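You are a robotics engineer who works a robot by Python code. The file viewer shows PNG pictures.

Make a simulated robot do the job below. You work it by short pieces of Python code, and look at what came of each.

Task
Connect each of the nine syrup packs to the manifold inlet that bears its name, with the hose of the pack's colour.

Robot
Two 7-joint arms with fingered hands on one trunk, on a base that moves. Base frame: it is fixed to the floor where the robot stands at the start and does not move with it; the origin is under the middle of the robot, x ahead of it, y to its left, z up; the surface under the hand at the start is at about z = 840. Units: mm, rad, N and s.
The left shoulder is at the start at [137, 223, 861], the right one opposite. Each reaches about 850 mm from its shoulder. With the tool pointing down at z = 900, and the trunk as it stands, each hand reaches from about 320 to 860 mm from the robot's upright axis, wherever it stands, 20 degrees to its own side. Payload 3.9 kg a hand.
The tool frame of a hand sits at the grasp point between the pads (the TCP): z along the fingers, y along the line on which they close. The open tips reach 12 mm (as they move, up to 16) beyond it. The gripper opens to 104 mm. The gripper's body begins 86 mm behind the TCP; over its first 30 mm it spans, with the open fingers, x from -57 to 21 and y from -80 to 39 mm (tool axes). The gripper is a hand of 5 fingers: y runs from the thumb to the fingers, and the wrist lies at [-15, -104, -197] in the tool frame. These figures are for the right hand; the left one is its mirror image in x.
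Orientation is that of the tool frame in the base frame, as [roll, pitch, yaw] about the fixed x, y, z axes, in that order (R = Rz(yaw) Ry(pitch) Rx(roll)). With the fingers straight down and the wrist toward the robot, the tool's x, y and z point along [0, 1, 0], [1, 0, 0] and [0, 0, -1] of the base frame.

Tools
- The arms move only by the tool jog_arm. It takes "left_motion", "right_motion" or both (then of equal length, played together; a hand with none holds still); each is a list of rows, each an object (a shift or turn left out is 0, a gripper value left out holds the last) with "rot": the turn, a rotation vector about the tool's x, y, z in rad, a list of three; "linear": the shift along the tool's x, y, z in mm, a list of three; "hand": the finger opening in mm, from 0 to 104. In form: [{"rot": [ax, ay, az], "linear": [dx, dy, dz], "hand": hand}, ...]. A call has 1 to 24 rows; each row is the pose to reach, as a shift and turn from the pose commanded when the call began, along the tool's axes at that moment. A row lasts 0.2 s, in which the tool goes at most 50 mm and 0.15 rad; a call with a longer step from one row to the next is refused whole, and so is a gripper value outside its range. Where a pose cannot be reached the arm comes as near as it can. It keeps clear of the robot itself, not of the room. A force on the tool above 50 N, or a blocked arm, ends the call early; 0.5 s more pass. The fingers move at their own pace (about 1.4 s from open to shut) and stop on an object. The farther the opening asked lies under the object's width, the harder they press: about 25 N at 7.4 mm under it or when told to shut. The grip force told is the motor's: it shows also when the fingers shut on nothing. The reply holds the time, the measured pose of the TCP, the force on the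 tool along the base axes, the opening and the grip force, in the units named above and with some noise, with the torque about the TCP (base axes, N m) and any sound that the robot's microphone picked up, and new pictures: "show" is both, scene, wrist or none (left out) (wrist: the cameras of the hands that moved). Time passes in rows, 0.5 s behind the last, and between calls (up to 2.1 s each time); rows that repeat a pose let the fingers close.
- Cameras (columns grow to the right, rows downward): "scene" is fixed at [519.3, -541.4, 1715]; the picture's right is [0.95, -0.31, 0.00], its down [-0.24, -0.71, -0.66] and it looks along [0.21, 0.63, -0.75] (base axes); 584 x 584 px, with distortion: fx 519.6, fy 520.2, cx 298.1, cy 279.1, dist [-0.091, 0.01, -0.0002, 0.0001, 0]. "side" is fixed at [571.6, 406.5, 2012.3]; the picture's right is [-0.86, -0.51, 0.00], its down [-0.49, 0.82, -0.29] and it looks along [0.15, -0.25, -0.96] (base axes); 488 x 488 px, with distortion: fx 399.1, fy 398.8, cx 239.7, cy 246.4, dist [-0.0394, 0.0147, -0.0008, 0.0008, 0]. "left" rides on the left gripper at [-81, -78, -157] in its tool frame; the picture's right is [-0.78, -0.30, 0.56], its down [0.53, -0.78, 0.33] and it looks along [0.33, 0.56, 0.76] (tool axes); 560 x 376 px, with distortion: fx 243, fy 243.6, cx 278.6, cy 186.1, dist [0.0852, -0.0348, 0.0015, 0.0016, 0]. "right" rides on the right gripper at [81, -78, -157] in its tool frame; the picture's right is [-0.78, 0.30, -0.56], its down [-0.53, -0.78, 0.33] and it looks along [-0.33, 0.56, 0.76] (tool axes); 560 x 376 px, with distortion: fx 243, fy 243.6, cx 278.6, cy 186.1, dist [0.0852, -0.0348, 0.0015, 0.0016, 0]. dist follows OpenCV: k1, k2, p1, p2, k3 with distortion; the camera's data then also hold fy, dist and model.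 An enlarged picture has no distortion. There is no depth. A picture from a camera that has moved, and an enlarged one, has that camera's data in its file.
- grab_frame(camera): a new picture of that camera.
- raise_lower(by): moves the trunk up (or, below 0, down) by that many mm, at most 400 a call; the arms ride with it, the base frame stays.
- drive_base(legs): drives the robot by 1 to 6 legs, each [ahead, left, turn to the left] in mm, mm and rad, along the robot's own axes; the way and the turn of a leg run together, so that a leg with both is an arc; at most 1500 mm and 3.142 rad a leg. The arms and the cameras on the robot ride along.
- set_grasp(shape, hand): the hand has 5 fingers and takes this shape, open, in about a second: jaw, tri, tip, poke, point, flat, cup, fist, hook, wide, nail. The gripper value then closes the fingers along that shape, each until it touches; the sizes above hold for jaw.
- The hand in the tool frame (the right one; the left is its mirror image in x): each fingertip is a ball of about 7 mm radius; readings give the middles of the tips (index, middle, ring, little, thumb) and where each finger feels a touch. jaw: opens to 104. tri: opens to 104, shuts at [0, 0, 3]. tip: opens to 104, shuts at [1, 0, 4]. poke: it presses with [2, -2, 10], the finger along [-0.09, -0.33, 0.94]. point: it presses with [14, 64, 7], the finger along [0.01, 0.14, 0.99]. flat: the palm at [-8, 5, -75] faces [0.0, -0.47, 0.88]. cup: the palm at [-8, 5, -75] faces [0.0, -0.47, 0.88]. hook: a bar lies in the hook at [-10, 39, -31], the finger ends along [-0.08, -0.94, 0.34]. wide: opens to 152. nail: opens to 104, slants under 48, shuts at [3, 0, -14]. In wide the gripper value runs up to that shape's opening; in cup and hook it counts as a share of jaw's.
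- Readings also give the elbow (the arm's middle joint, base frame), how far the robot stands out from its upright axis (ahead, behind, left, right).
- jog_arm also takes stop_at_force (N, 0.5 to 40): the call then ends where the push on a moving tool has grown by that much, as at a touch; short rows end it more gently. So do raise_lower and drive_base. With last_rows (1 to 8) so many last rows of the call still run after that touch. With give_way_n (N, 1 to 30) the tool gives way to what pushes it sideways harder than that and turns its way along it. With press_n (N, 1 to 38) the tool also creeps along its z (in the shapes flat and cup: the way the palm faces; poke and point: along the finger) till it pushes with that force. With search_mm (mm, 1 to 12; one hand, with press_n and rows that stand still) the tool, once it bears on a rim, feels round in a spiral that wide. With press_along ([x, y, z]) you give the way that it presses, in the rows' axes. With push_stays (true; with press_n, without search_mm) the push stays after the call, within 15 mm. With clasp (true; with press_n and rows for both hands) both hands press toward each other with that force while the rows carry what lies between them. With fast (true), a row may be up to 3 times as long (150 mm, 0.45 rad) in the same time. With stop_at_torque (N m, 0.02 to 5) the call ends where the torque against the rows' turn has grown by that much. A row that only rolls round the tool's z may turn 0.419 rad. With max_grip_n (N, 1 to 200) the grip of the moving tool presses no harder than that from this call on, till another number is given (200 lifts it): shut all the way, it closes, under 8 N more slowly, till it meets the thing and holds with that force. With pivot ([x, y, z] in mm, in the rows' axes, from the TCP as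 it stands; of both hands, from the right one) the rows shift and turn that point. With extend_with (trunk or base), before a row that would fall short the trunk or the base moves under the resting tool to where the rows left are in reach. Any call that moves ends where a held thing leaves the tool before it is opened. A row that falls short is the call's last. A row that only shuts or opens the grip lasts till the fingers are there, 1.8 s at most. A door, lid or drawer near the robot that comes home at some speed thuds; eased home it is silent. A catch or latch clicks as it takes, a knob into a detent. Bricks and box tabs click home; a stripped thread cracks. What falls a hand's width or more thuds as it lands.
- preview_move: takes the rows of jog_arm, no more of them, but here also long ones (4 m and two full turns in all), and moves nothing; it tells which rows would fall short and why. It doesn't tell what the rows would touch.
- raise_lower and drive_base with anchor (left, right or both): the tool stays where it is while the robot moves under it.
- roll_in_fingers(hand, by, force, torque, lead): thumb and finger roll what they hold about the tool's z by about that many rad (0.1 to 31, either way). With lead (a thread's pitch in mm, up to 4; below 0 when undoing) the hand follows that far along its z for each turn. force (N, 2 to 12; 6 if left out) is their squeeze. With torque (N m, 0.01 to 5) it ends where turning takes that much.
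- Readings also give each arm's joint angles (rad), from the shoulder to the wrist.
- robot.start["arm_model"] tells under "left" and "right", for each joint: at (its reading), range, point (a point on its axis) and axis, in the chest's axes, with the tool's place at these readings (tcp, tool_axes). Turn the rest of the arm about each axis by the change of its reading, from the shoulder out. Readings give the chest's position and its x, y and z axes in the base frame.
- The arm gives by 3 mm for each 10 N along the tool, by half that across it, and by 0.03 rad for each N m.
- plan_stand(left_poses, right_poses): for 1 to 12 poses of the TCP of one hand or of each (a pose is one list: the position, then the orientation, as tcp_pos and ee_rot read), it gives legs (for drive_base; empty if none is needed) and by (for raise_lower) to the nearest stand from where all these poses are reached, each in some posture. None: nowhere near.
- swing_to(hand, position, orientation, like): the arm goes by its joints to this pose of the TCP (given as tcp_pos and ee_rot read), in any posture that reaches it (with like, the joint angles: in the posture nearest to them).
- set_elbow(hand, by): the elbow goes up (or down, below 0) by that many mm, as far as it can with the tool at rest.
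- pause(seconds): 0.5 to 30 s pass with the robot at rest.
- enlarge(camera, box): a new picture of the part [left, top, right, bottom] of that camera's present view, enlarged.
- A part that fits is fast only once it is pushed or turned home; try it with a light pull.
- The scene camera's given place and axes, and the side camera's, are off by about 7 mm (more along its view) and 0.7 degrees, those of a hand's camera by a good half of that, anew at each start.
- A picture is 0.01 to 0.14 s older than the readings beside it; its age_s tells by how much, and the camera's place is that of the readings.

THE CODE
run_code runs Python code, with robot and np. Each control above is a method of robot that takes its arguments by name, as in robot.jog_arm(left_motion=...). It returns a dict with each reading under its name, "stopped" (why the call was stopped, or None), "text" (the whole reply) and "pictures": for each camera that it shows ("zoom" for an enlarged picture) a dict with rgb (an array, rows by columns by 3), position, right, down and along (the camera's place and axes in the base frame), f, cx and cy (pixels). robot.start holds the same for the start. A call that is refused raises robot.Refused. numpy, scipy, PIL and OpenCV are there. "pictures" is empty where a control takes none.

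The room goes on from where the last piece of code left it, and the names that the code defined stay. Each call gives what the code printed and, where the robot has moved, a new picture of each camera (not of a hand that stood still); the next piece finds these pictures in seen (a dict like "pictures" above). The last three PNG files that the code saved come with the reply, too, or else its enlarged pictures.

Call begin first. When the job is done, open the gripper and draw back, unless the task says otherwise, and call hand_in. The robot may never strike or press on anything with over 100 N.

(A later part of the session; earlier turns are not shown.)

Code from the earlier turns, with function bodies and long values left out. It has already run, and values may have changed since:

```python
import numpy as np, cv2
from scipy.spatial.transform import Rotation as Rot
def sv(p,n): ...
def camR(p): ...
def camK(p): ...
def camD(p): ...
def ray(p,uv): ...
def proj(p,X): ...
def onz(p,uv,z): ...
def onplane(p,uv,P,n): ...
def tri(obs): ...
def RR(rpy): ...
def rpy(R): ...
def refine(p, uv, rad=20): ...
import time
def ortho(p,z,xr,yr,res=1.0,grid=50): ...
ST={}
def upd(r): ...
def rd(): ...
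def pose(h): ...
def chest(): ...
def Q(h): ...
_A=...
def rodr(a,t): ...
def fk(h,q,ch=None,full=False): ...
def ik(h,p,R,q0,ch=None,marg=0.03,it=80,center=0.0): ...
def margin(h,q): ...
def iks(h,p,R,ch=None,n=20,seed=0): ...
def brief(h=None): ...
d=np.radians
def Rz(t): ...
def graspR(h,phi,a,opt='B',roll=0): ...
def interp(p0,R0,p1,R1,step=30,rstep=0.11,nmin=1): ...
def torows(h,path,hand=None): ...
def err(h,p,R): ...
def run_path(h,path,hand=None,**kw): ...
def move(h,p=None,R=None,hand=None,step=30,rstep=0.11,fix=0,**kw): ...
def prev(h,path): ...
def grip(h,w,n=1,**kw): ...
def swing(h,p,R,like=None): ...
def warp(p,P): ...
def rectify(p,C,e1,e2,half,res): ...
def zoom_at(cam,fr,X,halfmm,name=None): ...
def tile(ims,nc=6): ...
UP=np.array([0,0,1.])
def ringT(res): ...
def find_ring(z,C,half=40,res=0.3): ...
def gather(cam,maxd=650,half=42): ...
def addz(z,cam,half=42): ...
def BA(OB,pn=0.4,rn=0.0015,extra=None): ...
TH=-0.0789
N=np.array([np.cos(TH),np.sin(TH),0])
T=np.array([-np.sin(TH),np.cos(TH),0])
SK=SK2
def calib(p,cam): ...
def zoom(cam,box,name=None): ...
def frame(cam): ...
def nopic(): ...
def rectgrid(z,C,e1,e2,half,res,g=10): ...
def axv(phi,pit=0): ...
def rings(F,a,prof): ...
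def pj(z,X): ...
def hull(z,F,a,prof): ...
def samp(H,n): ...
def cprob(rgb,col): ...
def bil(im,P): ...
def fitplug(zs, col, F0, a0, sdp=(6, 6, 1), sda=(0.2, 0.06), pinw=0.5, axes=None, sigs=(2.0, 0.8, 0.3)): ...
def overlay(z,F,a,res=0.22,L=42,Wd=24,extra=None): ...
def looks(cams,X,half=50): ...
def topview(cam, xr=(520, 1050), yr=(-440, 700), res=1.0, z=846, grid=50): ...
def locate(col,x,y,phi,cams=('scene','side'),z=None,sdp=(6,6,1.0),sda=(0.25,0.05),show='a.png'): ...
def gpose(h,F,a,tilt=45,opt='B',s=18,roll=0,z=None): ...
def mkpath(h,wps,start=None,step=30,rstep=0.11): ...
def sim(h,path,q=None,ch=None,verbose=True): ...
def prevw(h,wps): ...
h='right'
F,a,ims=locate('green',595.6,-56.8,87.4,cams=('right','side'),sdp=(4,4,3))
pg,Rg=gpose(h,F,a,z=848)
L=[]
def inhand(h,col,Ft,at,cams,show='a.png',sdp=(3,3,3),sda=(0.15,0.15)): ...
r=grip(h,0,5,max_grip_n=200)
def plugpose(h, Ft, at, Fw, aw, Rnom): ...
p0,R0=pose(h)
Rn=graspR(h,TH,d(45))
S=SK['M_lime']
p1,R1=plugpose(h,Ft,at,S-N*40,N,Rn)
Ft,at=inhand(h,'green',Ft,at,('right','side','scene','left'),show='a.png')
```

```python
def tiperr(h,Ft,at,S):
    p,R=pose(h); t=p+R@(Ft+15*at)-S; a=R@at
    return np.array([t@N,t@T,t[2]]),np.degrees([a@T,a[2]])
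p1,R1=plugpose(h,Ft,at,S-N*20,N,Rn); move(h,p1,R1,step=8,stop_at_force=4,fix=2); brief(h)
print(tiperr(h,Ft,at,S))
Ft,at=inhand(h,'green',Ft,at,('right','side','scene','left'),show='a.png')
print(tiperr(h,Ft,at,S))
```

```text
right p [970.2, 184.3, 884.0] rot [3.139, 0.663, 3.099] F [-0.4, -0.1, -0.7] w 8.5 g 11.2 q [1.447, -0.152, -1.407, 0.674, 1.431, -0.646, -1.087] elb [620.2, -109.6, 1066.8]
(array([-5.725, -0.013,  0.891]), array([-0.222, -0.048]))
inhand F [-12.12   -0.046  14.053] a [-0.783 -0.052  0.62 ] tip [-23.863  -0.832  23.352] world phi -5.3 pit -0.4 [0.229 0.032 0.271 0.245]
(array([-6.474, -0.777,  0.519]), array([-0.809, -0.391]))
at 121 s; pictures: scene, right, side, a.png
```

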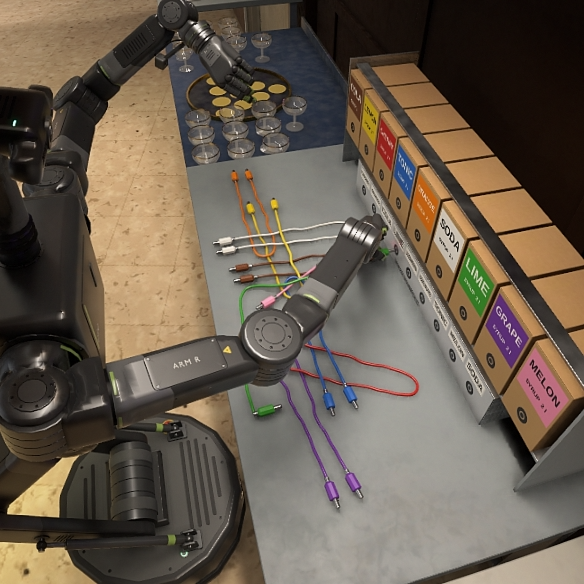

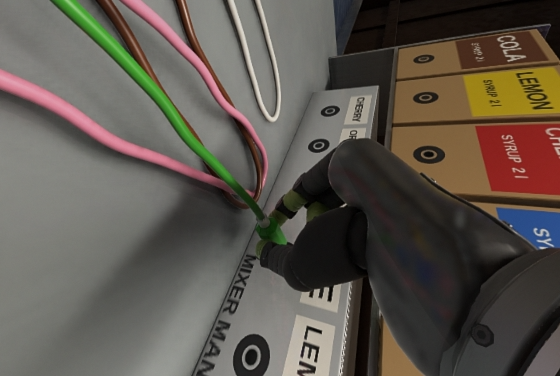

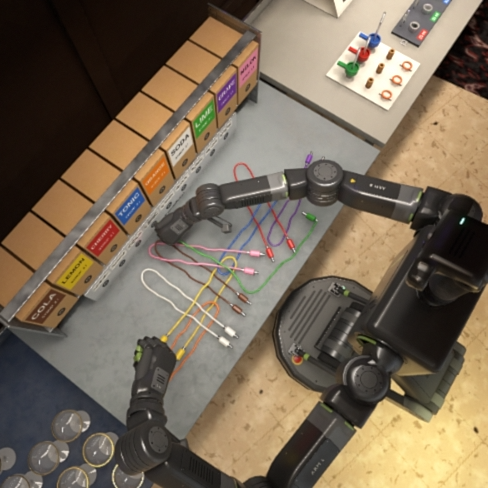

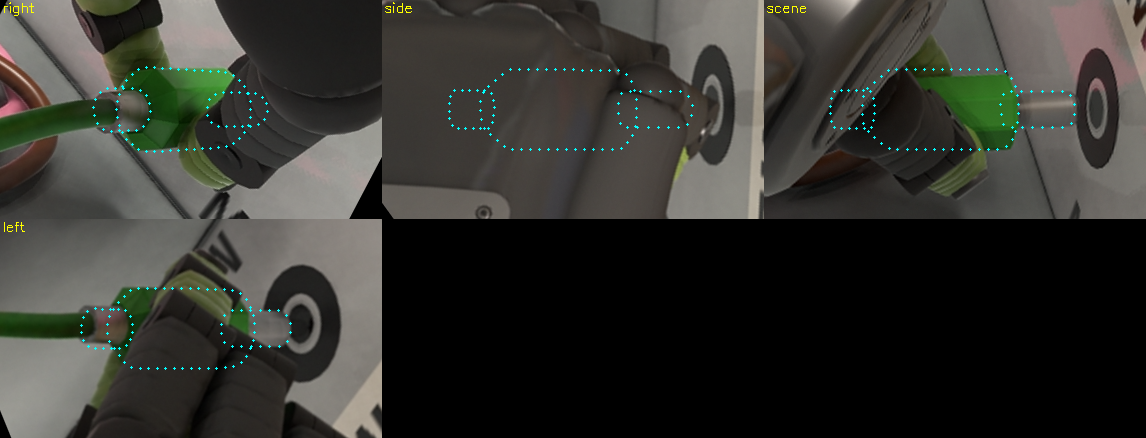

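```python
def st(h):
    e=tiperr(h,Ft,at,S); f=np.array(ST[h+'_wrist_force'])
    print('tip',e[0].round(1),e[1].round(1),'F',np.round([f@N,f@T,f[2]],1),'w',ST[h+'_gripper_width'],'g',ST[h+'_grasp_force'],[ (k,ST[k]) for k in ST if 'sound' in k or 'heard' in k], '| touch',[t for t in (ST.get(h+'_touch') or []) if t])
def upd(r):
    ST.clear(); ST.update({k:v for k,v in r.items() if k not in('pictures',)}); return r
rd()
p1,R1=plugpose(h,Ft,at,S-N*18,N,Rn); move(h,p1,R1,stop_at_force=4); st(h)
p0,R0=pose(h); e=tiperr(h,Ft,at,S)[0]
r=move(h,p0+N*11-T*e[1]-UP*e[2],R0,step=1.5,stop_at_force=4); st(h)
print(r['text'][:300])
```

```text
tip [-3.4  0.1 -0.7] [-0.1  0. ] F [-1.3  0.2 -0.6] w 8.4 g 10.9 [] | touch [[0.5, 8.5, 5.5], [0.4, -8.4, 2.9]]
tip [ 4.9  2.3 -0.2] [-0.1  0. ] F [-3.3  0.1 -0.4] w 7.6 g 25.0 [] | touch [[1.3, 9.7, 4.7], [0.7, -7.8, 2.6]]
time_s: 124.0
left_tcp_pos: [760.9, 482.6, 1155.7]
left_ee_rot: [-3.135, -0.787, -0.09]
left_wrist_force: [0.9, -0.4, -0.6]
left_torque: [-0.02, -0.01, 0.0]
left_gripper_width: 23.6
left_grasp_force: 0.1
left_shape: tip
left_fingertips: [[-1.5, 17.3, 4.0], [8.7, -4.0, -46.8], [25.0, -7.3, -54.8], [3
at 124 s; pictures: scene, right, side
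```

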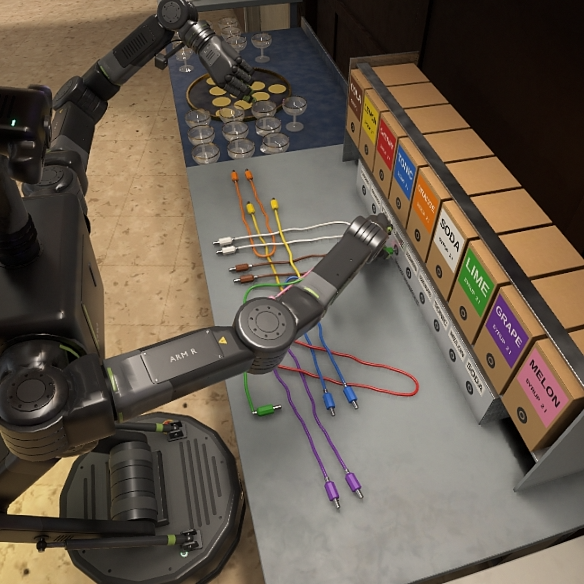

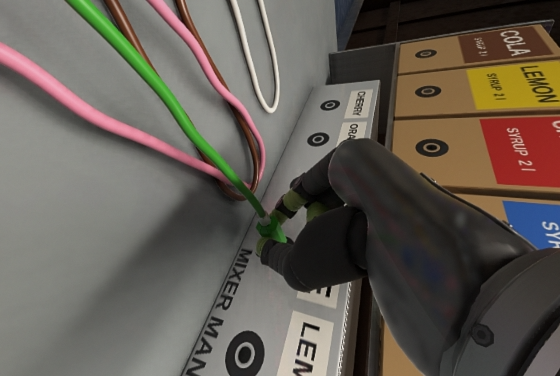

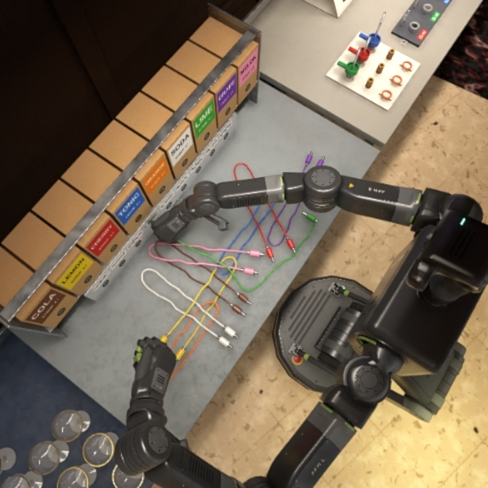

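```python
Ft2,at2=inhand(h,'green',Ft,at,('right','scene','left'),show='a.png',sdp=(5,4,4),sda=(0.25,0.25)); st(h)
print(tiperr(h,Ft2,at2,S)); print(ST['text'][ST['text'].find('right_tcp'):])
```

```text
inhand F [-9.789  1.663 18.047] a [-0.672  0.094  0.735] tip [-19.868   3.08   29.065] world phi 3.8 pit -9.1 [0.174 0.409 0.171]
tip [ 4.8  2.2 -0.2] [-0.1  0. ] F [-2.5 -0.2  0.5] w 7.0 g 24.8 [] | touch [[1.1, 9.2, 5.1], [0.8, -6.9, 2.9]]
(array([ 4.995,  6.123, -7.209]), array([ 8.214, -9.083]))
right_tcp_pos: [981.7, 185.8, 882.7]
right_ee_rot: [-3.141, 0.67, 3.113]
right_wrist_force: [-2.5, 0.0, 0.5]
right_mean force: [-2.93, 1.11, -0.38]
right_torque: [0.03, 0.05, 0.0]
right_gripper_width: 7.0
right_grasp_force: 24.8
right_shape: tip
right_fingertips: [[0.8, 12.7, 5.1], [-7.5, -1.7, -58.9], [-24.9, -4.0, -65.9], [-37.3, -4.5, -70.6], [0.5, -11.9, 2.2]]
right_touch: [[1.1, 9.2, 5.1], -, -, -, [0.8, -6.9, 2.9]]
right_joint angles: [1.454, -0.213, -1.386, 0.522, 1.541, -0.646, -1.255]
right_elbow: [616.4, -90.0, 1069.9]
trunk travel left (down, up): [-244.0, 147.0]
robot x, y, heading: [282.5, 74.5, -0.069]
stands out: [707.0, 396.0, 618.0, 285.0]
chest position: [277.4, 73.8, 1130.4]
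chest axes: [[0.9943, -0.0715, -0.0786], [0.0715, 0.9974, -0.003], [0.0787, -0.0026, 0.9969]]
at 125 s; pictures: scene, side, a.png
```

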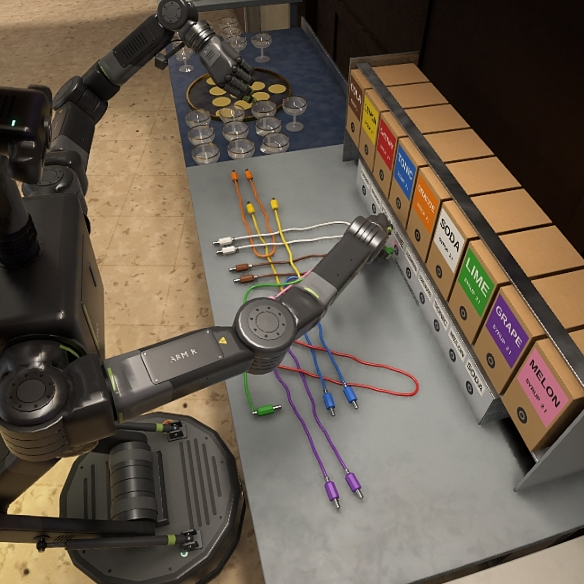

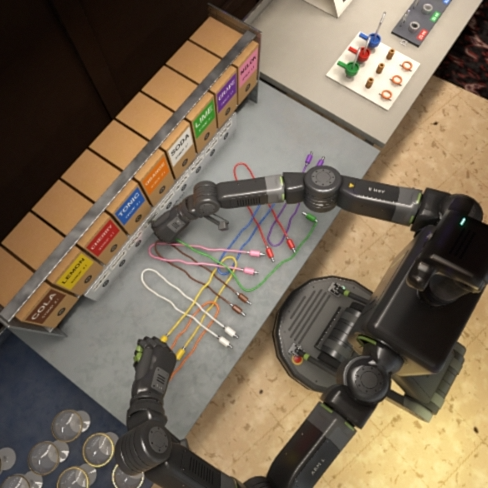

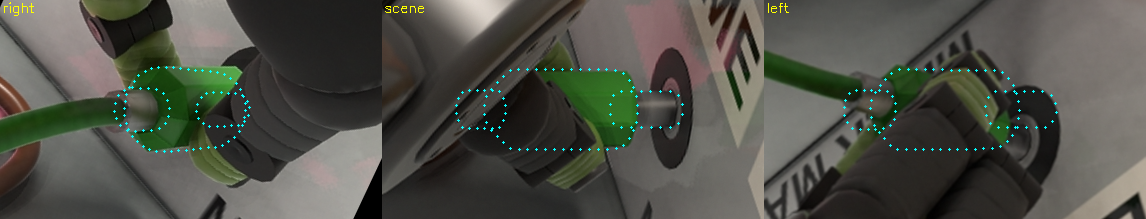

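```python
zs=looks(('right','scene','left'),S-N*15,35)
sv(np.vstack([overlay(z_,S-N*14,N,res=0.1,L=45,Wd=18) for z_ in zs]),'a.png')
p,R=pose(h); G=p+R@np.array([0.6,0.5,3.5]); print(G-S,(G-S)@N,(G-S)@T)
```

```text
[-26.518   4.059   0.121] -26.7555803188306 1.9561324658697243
at 125 s; pictures: a.png
```

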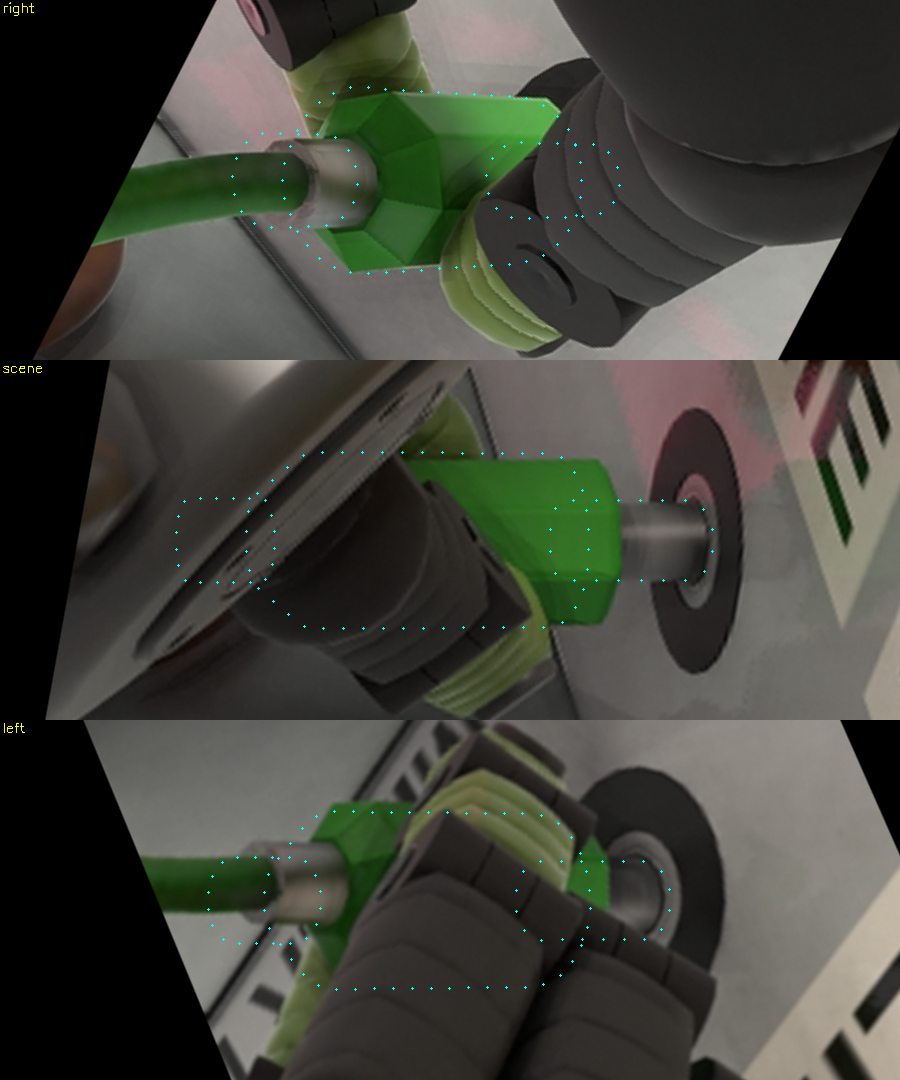

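```python
def tilt_about(h,ang,shift=np.zeros(3)):
    p,R=pose(h); G=p+R@np.array([0,0,3.5]); R2=rodr(T,-ang)@R
    return G+shift-R2@np.array([0,0,3.5]),R2
p0,R0=pose(h)
r=move(h,p0+N*5-T*1.5,R0,step=1,stop_at_force=8); st(h)
p1,R1=tilt_about(h,d(5)); print(np.degrees(np.arcsin(R1[:,2]@N)))
r=move(h,p1,R1,rstep=0.02,stop_at_force=8); st(h)
p,R=pose(h); G=p+R@np.array([0.6,0.5,3.5]); print((G-S)@N,(G-S)@T,(G-S)[2])
for i in range(4):
    p0,R0=pose(h)
    r=move(h,p0+N*3,R0,step=1,stop_at_force=10); st(h)
    p,R=pose(h); G=p+R@np.array([0.6,0.5,3.5]); print((G-S)@N,(G-S)@T,(G-S)[2], set(r)-set(robot.start))
    if -np.array(ST[h+'_wrist_force'])@N>14: break
zs=looks(('scene','left'),S-N*15,35)
sv(np.vstack([overlay(z_,S,N,res=0.1,L=45,Wd=18) for z_ in zs]),'a.png')
```

```text
tip [ 8.6 -0.3  0.1] [-0.1 -0.2] F [-6.1  0.3 -1.7] w 7.0 g 24.8 [] | touch [[1.2, 8.8, 5.2], [0.0, -7.2, 3.3]]
43.09934425957853
tip [10.2 -1.3  3.2] [0.4 5. ] F [-5.4  1.7 -1.6] w 6.9 g 25.2 [] | touch [[1.1, 8.9, 4.0], [1.2, -7.0, 2.0]]
-21.282926406768627 -1.835263779179988 0.8751768384132674
tip [10.9  1.4  2.9] [0.5 4.9] F [-9.4 -0.6 -1.5] w 7.0 g 24.7 [] | touch [[1.3, 8.6, 5.2], [2.6, -7.0, 3.4]]
-20.495108991548676 0.8391284133230201 0.5732103145231804 {'right_touch', "right joints allow a turn about the tool's z of"}
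tip [14.6  0.4  2.8] [0.2 5. ] F [-10.    0.3  -0.1] w 7.1 g 25.2 [('heard', 'snap')] | touch [[0.8, 8.7, 5.1], [1.7, -7.3, 2.7]]
-16.803721432476326 -0.06955601886516405 0.379211056845179 {'right_touch', "right joints allow a turn about the tool's z of", 'heard'}
tip [16.   0.1  3.9] [0.2 5. ] F [-11.6  -0.    0.1] w 7.4 g 24.8 [] | touch [[1.1, 9.4, 4.5], [2.0, -6.9, 3.0]]
-15.476238454692108 -0.36584800946401563 1.4792110568452017 {'right_touch', "right joints allow a turn about the tool's z of"}
tip [15.8  0.3  2.4] [0.2 4.9] F [-14.8  -0.6   0.2] w 8.4 g 24.6 [] | touch [[0.9, 7.8, 3.8], [2.0, -7.9, 3.5]]
-15.597659658618484 -0.17624845186283267 0.07492779423603224 {'right_touch', "right joints allow a turn about the tool's z of"}
at 132 s; pictures: scene, right, side, a.png
```

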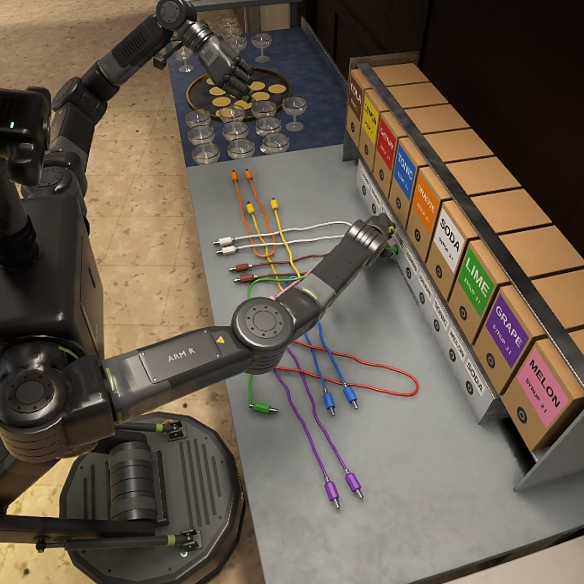

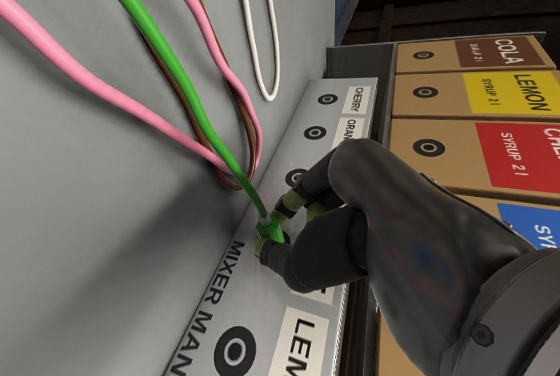

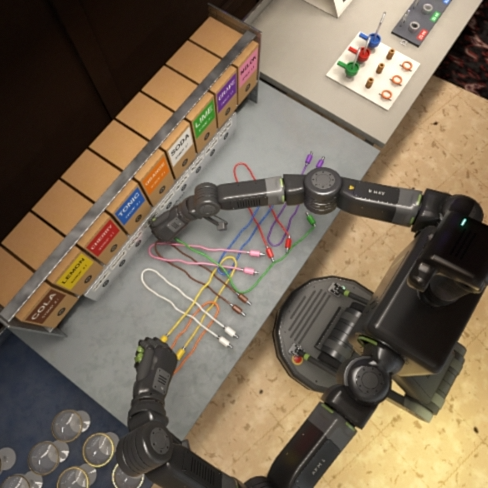

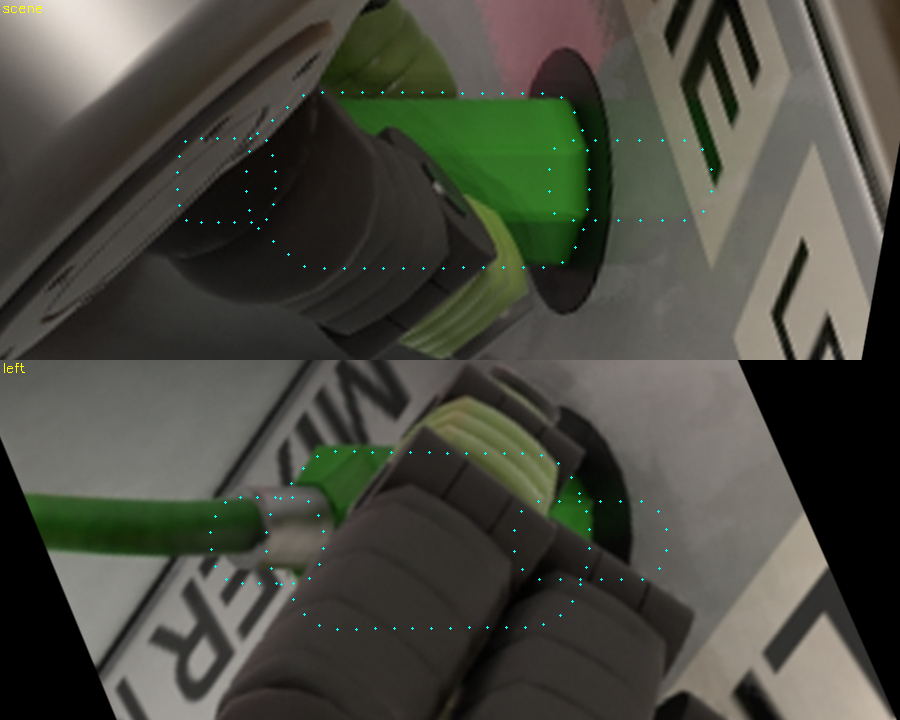

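```python
def fN(h): return float(np.array(ST.get(h+'_mean force',ST[h+'_wrist_force']))@N)
def Gp(h):
    p,R=pose(h); G=p+R@np.array([0,0,3.5])-S; return np.array([G@N,G@T,G[2]])
for i in range(8):
    p0,R0=pose(h); f=fN(h)
    if f>2.5: break
    move(h,p0-N*np.clip((4-f)*0.22,1,3),R0); rd(); print(round(fN(h),1),Gp(h))
p0,R0=pose(h); move(h,p0+N*0.8,R0)
grip(h,32); brief(h)
p0,R0=pose(h); move(h,p0-N*25+UP*35,R0,step=8,stop_at_force=4)
move(h,p0-N*130+UP*150-T*100,R0); 
def seated(k,cams=('scene','side'),name='a.png'):
    zs=looks(cams,SK[k]-N*15,40); ims=[overlay(z_,SK[k],N,res=0.2) for z_ in zs]
    if name: sv(tile(ims,3),name)
    return ims
seated('M_lime',('scene','side','left'))
move(h,[760,-400,1150],graspR('right',TH,d(45)))
sv(topview('side',xr=(500,1050),yr=(-440,400)),'b.png')
```

```text
-9.9 [-14.756  -0.319   1.491]
-3.6 [-15.459  -0.173   0.7  ]
-1.1 [-15.743  -0.393   0.5  ]
0.3 [-16.707  -0.882   0.2  ]
1.5 [-16.886  -1.095  -0.095]
4.0 [-16.715  -1.984   0.505]
right p [990.8, 181.1, 882.9] rot [-3.137, 0.762, 3.119] F [-0.5, -0.3, 0.1] w 34.7 g 0.0 q [1.457, -0.176, -1.468, 0.599, 1.508, -0.545, -1.203] elb [617.4, -100.2, 1067.7]
at 149 s; pictures: scene, right, side, a.png, b.png
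```

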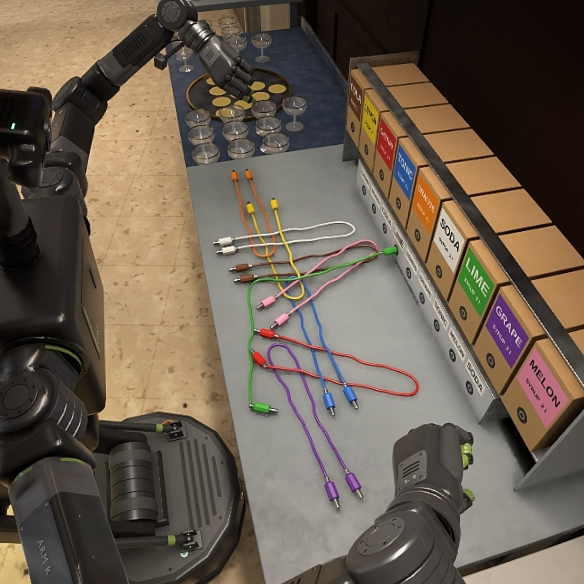

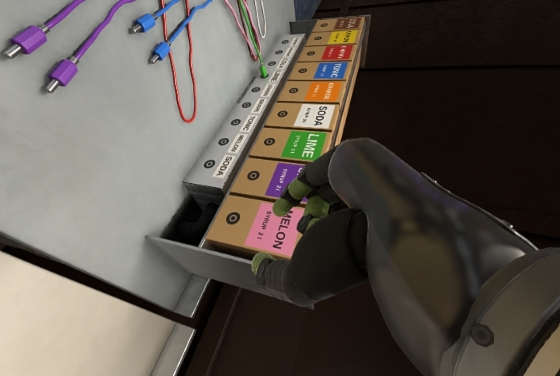

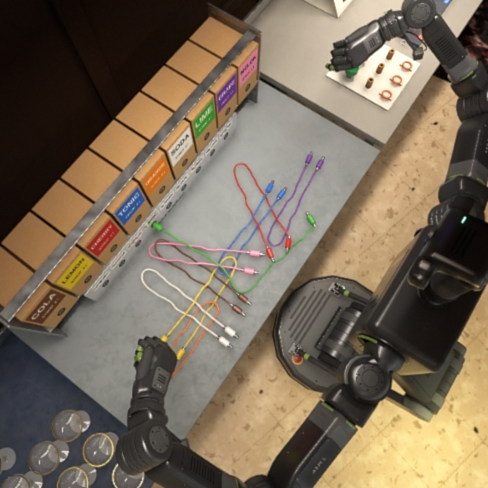

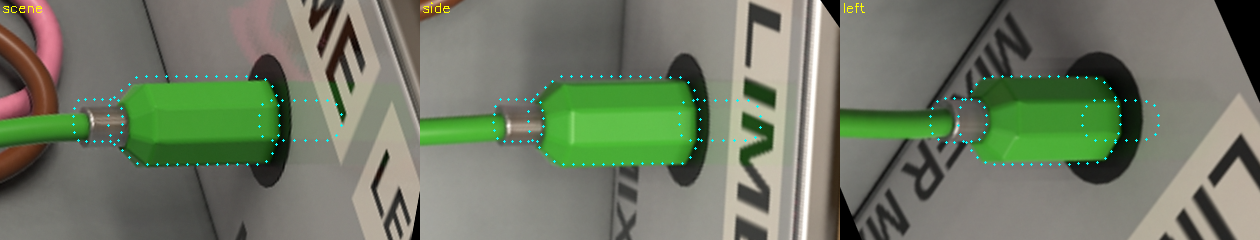

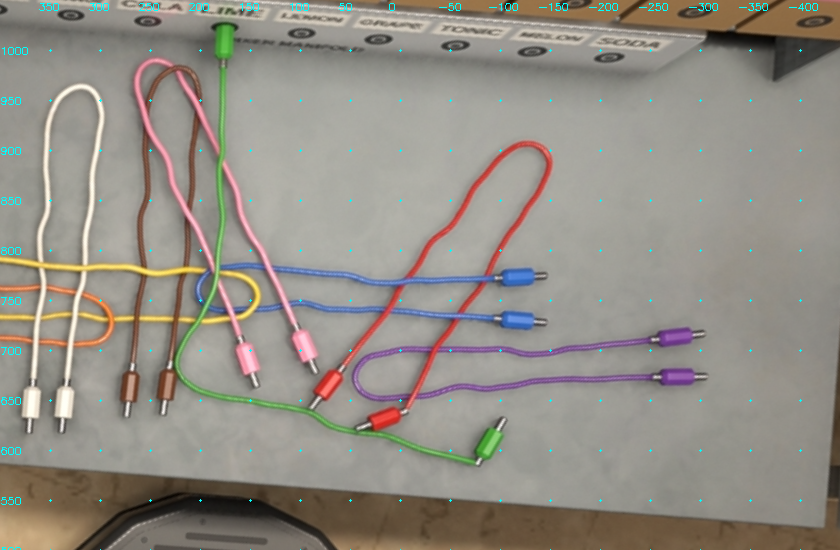

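```python
lib9=r'''
def _K(a): return np.array([[0,-a[2],a[1]],[a[2],0,-a[0]],[-a[1],a[0],0]])
def fkb(h,q):
    A=_A[h]; M=len(q); R=np.tile(np.eye(3),(M,1,1)); t=np.zeros((M,3)); pts=np.zeros((M,7,3)); axs=np.zeros((M,7,3))
    for i in range(7):
        pts[:,i]=R@A['pt'][i]+t; axs[:,i]=R@A['ax'][i]; K=_K(A['ax'][i]); th=(q[:,i]-A['at'][i])[:,None,None]
        R=R@(np.eye(3)+np.sin(th)*K+(1-np.cos(th))*(K@K)); t=pts[:,i]-R@A['pt'][i]
    return R@A['tcp']+t,R@A['R'],pts,axs
def ikb(h,p,R,q0,it=50,center=0.4,marg=0.02):
    # p,R in chest frame, batched
    A=_A[h]; lo=A['rng'][:,0]+marg; hi=A['rng'][:,1]-marg; q=np.clip(q0,lo,hi)
    for k in range(it):
        pp,RR_,pts,axs=fkb(h,q)
        e=np.c_[(p-pp)/300,Rot.from_matrix(R@RR_.transpose(0,2,1)).as_rotvec()]
        J=np.concatenate([np.cross(axs,pp[:,None]-pts)/300,axs],2).transpose(0,2,1)
        free=np.ones(q.shape); m=np.minimum(q-lo,hi-q); g=-np.sign(q-(lo+hi)/2)*np.exp(-m/0.25)*(center if k<it-6 else 0)
        for _ in range(2):
            Jf=J*free[:,None]; Ji=Jf.transpose(0,2,1)@np.linalg.inv(Jf@Jf.transpose(0,2,1)+1e-3*np.eye(6))
            gf=(g*free)[...,None]; dq=(Ji@(e[...,None]-Jf@gf)+gf)[...,0]
            free=free*~(((q<=lo+1e-6)&(dq<0))|((q>=hi-1e-6)&(dq>0)))
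        q=np.clip(q+dq*np.minimum(1,0.4/(np.abs(dq).max(1,keepdims=True)+1e-9)),lo,hi)
    m=np.minimum(q-A['rng'][:,0],A['rng'][:,1]-q).min(1)
    return q,np.linalg.norm(e,axis=1),m,pts
def best_ik(h,poses,chs,n=12,seed=0,elbmin=945):
    rg=np.random.default_rng(seed); r=_A[h]['rng']
    P=np.repeat(np.array([C.T@(p-c) for (p,R),(c,C) in zip(poses,chs)]),n,0); RRs=np.repeat(np.array([C.T@R for (p,R),(c,C) in zip(poses,chs)]),n,0)
    q,e,m,pts=ikb(h,P,RRs,rg.uniform(r[:,0],r[:,1],(len(P),7)))
    cs=np.repeat(np.array([c for c,C in chs]),n,0); Cs=np.repeat(np.array([C for c,C in chs]),n,0)
    ez=cs[:,2]+(Cs[:,2]*pts[:,3]).sum(1); out=pts[:,3,1]*(1 if h=='left' else -1)
    m=np.where((e<3e-3)&(ez>elbmin)&(out>130),m,-1).reshape(-1,n); j=m.argmax(1)
    return m.max(1),q.reshape(-1,n,7)[np.arange(len(m)),j]
CH0=(np.array([-6.,0,1129]),rodr([0,1,0],0.08))
def chest_at(x,y,th): return Rz(th)@CH0[0]+[x,y,0],Rz(th)@CH0[1]
'''
open('lib9.py','w').write(lib9); exec(lib9)
t0=time.time()
Xs=[300,380,460,540,620,700]; Ys=[-500,-400,-300,-200,-100,0,100]
def fmap(opt,tl,phis,z=850,roll=0):
    print(opt,tl,'roll',roll,'phi',phis,'cols Y',Ys)
    ps=[(np.array([X,Y,z],float),graspR('right',d(ph),d(tl),opt,d(roll))) for X in Xs for ph in phis for Y in Ys]
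    m,q=best_ik('right',ps,[CH0]*len(ps),n=16); m=m.reshape(len(Xs),len(phis),len(Ys))
    for i,X in enumerate(Xs): print(X,' | '.join(' '.join('%2d'%(v*100) if v>0 else ' .' for v in row) for row in m[i]))
fmap('B',45,[-90,-120,-150,180]); fmap('B',45,[150,120,90,0]); fmap('A',38,[-150,180,135,90]); fmap('A',38,[45,0,-45,-90]);  fmap('A',38,[0],z=880,roll=30); fmap('A',0,[180,-120,90,45])
print(time.time()-t0)
```

```text
B 45 roll 0 phi [-90, -120, -150, 180] cols Y [-500, -400, -300, -200, -100, 0, 100]
300  6  .  .  8 18  .  . | 21 13 14 22 21  .  . | 28  9 17 22 19  .  . | 20 10 14 19 19 10  .
380 27 15 16 22 26  .  . | 26 15 18 22 20  .  . | 13 13 16 17 12  .  . | 21  8  9 10  6  .  .
460 52 40 32 26 29 17  . | 37 25  . 22 18  .  . | 21 17 15 12  4  .  . | 34 12  3  2  .  .  .
540 70 55 40 40 35 20  . | 44 36 29 24 21  .  . | 43 28 14  7  .  .  . |  .  .  .  .  .  .  .
620 90 60 54 49 41  .  . | 60 51 40 33  .  .  . |  .  .  .  .  .  .  . |  .  .  .  .  .  .  .
700 75 61 51 51  .  .  . |  .  .  .  .  .  .  . |  .  .  .  .  .  .  . |  .  .  .  .  .  .  .
B 45 roll 0 phi [150, 120, 90, 0] cols Y [-500, -400, -300, -200, -100, 0, 100]
300 34 14 13 24 25 25 15 | 28 33 18 31 41 52 50 | 12 26 35 55 59 63 75 | 60 37  9  .  .  . 19
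380 36 20  .  9 10  4  . |  . 13 19 20 28 33 10 |  . 10 27 45 54 76 67 | 79 52 27 11  4 16 36
460  .  2  4  2  .  .  . |  .  .  .  2  5  2  . |  .  . 13 30 41 52 49 | 92 74 50 36  4 40 58
540  .  .  .  .  .  .  . |  .  .  .  .  .  .  . |  .  .  .  .  9  .  . | 96 101 78 65 61 69 66
620  .  .  .  .  .  .  . |  .  .  .  .  .  .  . |  .  .  .  .  .  .  . | 60 109 109 99 95 64 59
700  .  .  .  .  .  .  . |  .  .  .  .  .  .  . |  .  .  .  .  .  .  . |  . 44 87 104 90 68 39
A 38 roll 0 phi [-150, 180, 135, 90] cols Y [-500, -400, -300, -200, -100, 0, 100]
300 28 27 31 45 55 62 38 | 13 30 50 64 61 72 64 | 49 80 61 41 30 31 43 | 68 50 21  .  .  .  .
380  2 14 18 31 39 41 18 |  . 21 40 58 60 60 54 | 40 64 65 68 59 59 70 | 82 67 40 22 15 20  5
460  .  .  2  4  9  .  . |  .  . 20 38 45 59 29 |  . 59 65 73 87 92 76 | 80 90 64 48 41 26 60
540  .  .  .  .  .  .  . |  .  .  .  .  .  .  . |  .  . 68 75 87 82 61 | 79 103 94 78 72 76 74
620  .  .  .  .  .  .  . |  .  .  .  .  .  .  . |  .  .  .  . 37 35  . |  . 82 86 91 102 82 62
700  .  .  .  .  .  .  . |  .  .  .  .  .  .  . |  .  .  .  .  .  .  . |  .  . 53 82 83 67 39
A 38 roll 0 phi [45, 0, -45, -90] cols Y [-500, -400, -300, -200, -100, 0, 100]
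300 37  7  .  .  .  9  . |  6  .  .  . 20  .  . | 23 12 20 29 26  .  . | 21 14 23 28 28 18  .
380 49 22  2  .  3 23 20 | 24  9  6 16 28  .  . | 25 14 21 25 21  .  . | 10 13 17 19 15  .  .
460 67 42 25 20 26 33 32 | 30 30  3 27 31 20  . | 12 19 21 21 16  .  . | 20 10  9  6  2  .  .
540 92 67 52 47 53 40 36 | 61 37 40 34 32 25  . | 31 24 22 18 10  .  . |  . 12  2  .  .  .  .
620 123 45 25 78 25 63 35 | 58 49 46 45 39 21  . | 43 30 23 15  .  .  . |  .  .  .  .  .  .  .
700 76 109 37 94 80 55 23 | 84 56 51 58 35  .  . |  .  .  .  .  .  .  . |  .  .  .  .  .  .  .
A 38 roll 30 phi [0] cols Y [-500, -400, -300, -200, -100, 0, 100]
300 23  .  .  .  . 17  .
380 39 14  .  . 11 34 20
460 60 38 26 25 36 53 28
540 81 67 55 55 59 57 29
620 87 80 60 67 69 53 22
700 73 84 80 65 41 37  .
A 0 roll 0 phi [180, -120, 90, 45] cols Y [-500, -400, -300, -200, -100, 0, 100]
300 59 64 40 25 21 29 48 | 49 42 44 51 55 69 50 | 39 10  .  .  . 15 22 | 20  .  .  . 14 25  .
380 50 69 67 53 50 58 70 | 32 30 40 52 59 69 43 | 56 30 13  8 15 34 36 | 41 22 14 19 35 35  .
460 42 58 83 86 83 90 62 |  7 21 28 42 45 52 25 | 79 55 40 35 42 58 42 | 66 49 43 43 44 40  .
540  . 52 74 84 88 75 48 |  .  . 10 21 24  .  . | 42 50 70 66 72 69 40 | 63 68 55 50 46 41  .
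620  .  .  . 54 61 44  . |  .  .  .  .  .  .  . | 97 107 93 91 71 59 28 | 84 71 69 61 55 30  .
700  .  .  .  .  .  .  . |  .  .  .  .  .  .  . |  . 71 92 87 65 37  . | 31 71 74 62 34  .  .
10.065608978271484
at 149 s; pictures: none, as the robot has not moved
```

```python
move('left',[700,600,1200],graspR('left',TH,d(45)))
sv(topview('side',xr=(620,1010),yr=(60,420),res=0.42,grid=0),'a.png')
sv(topview('scene',xr=(620,1010),yr=(60,420),res=0.42,grid=0),'b.png')
sv(topview('side',xr=(570,830),yr=(-160,100),res=0.45,grid=0),'c.png')
```

```text
SHORT left [4.046 0.006]
at 151 s; pictures: scene, left, side, a.png, b.png, c.png
```

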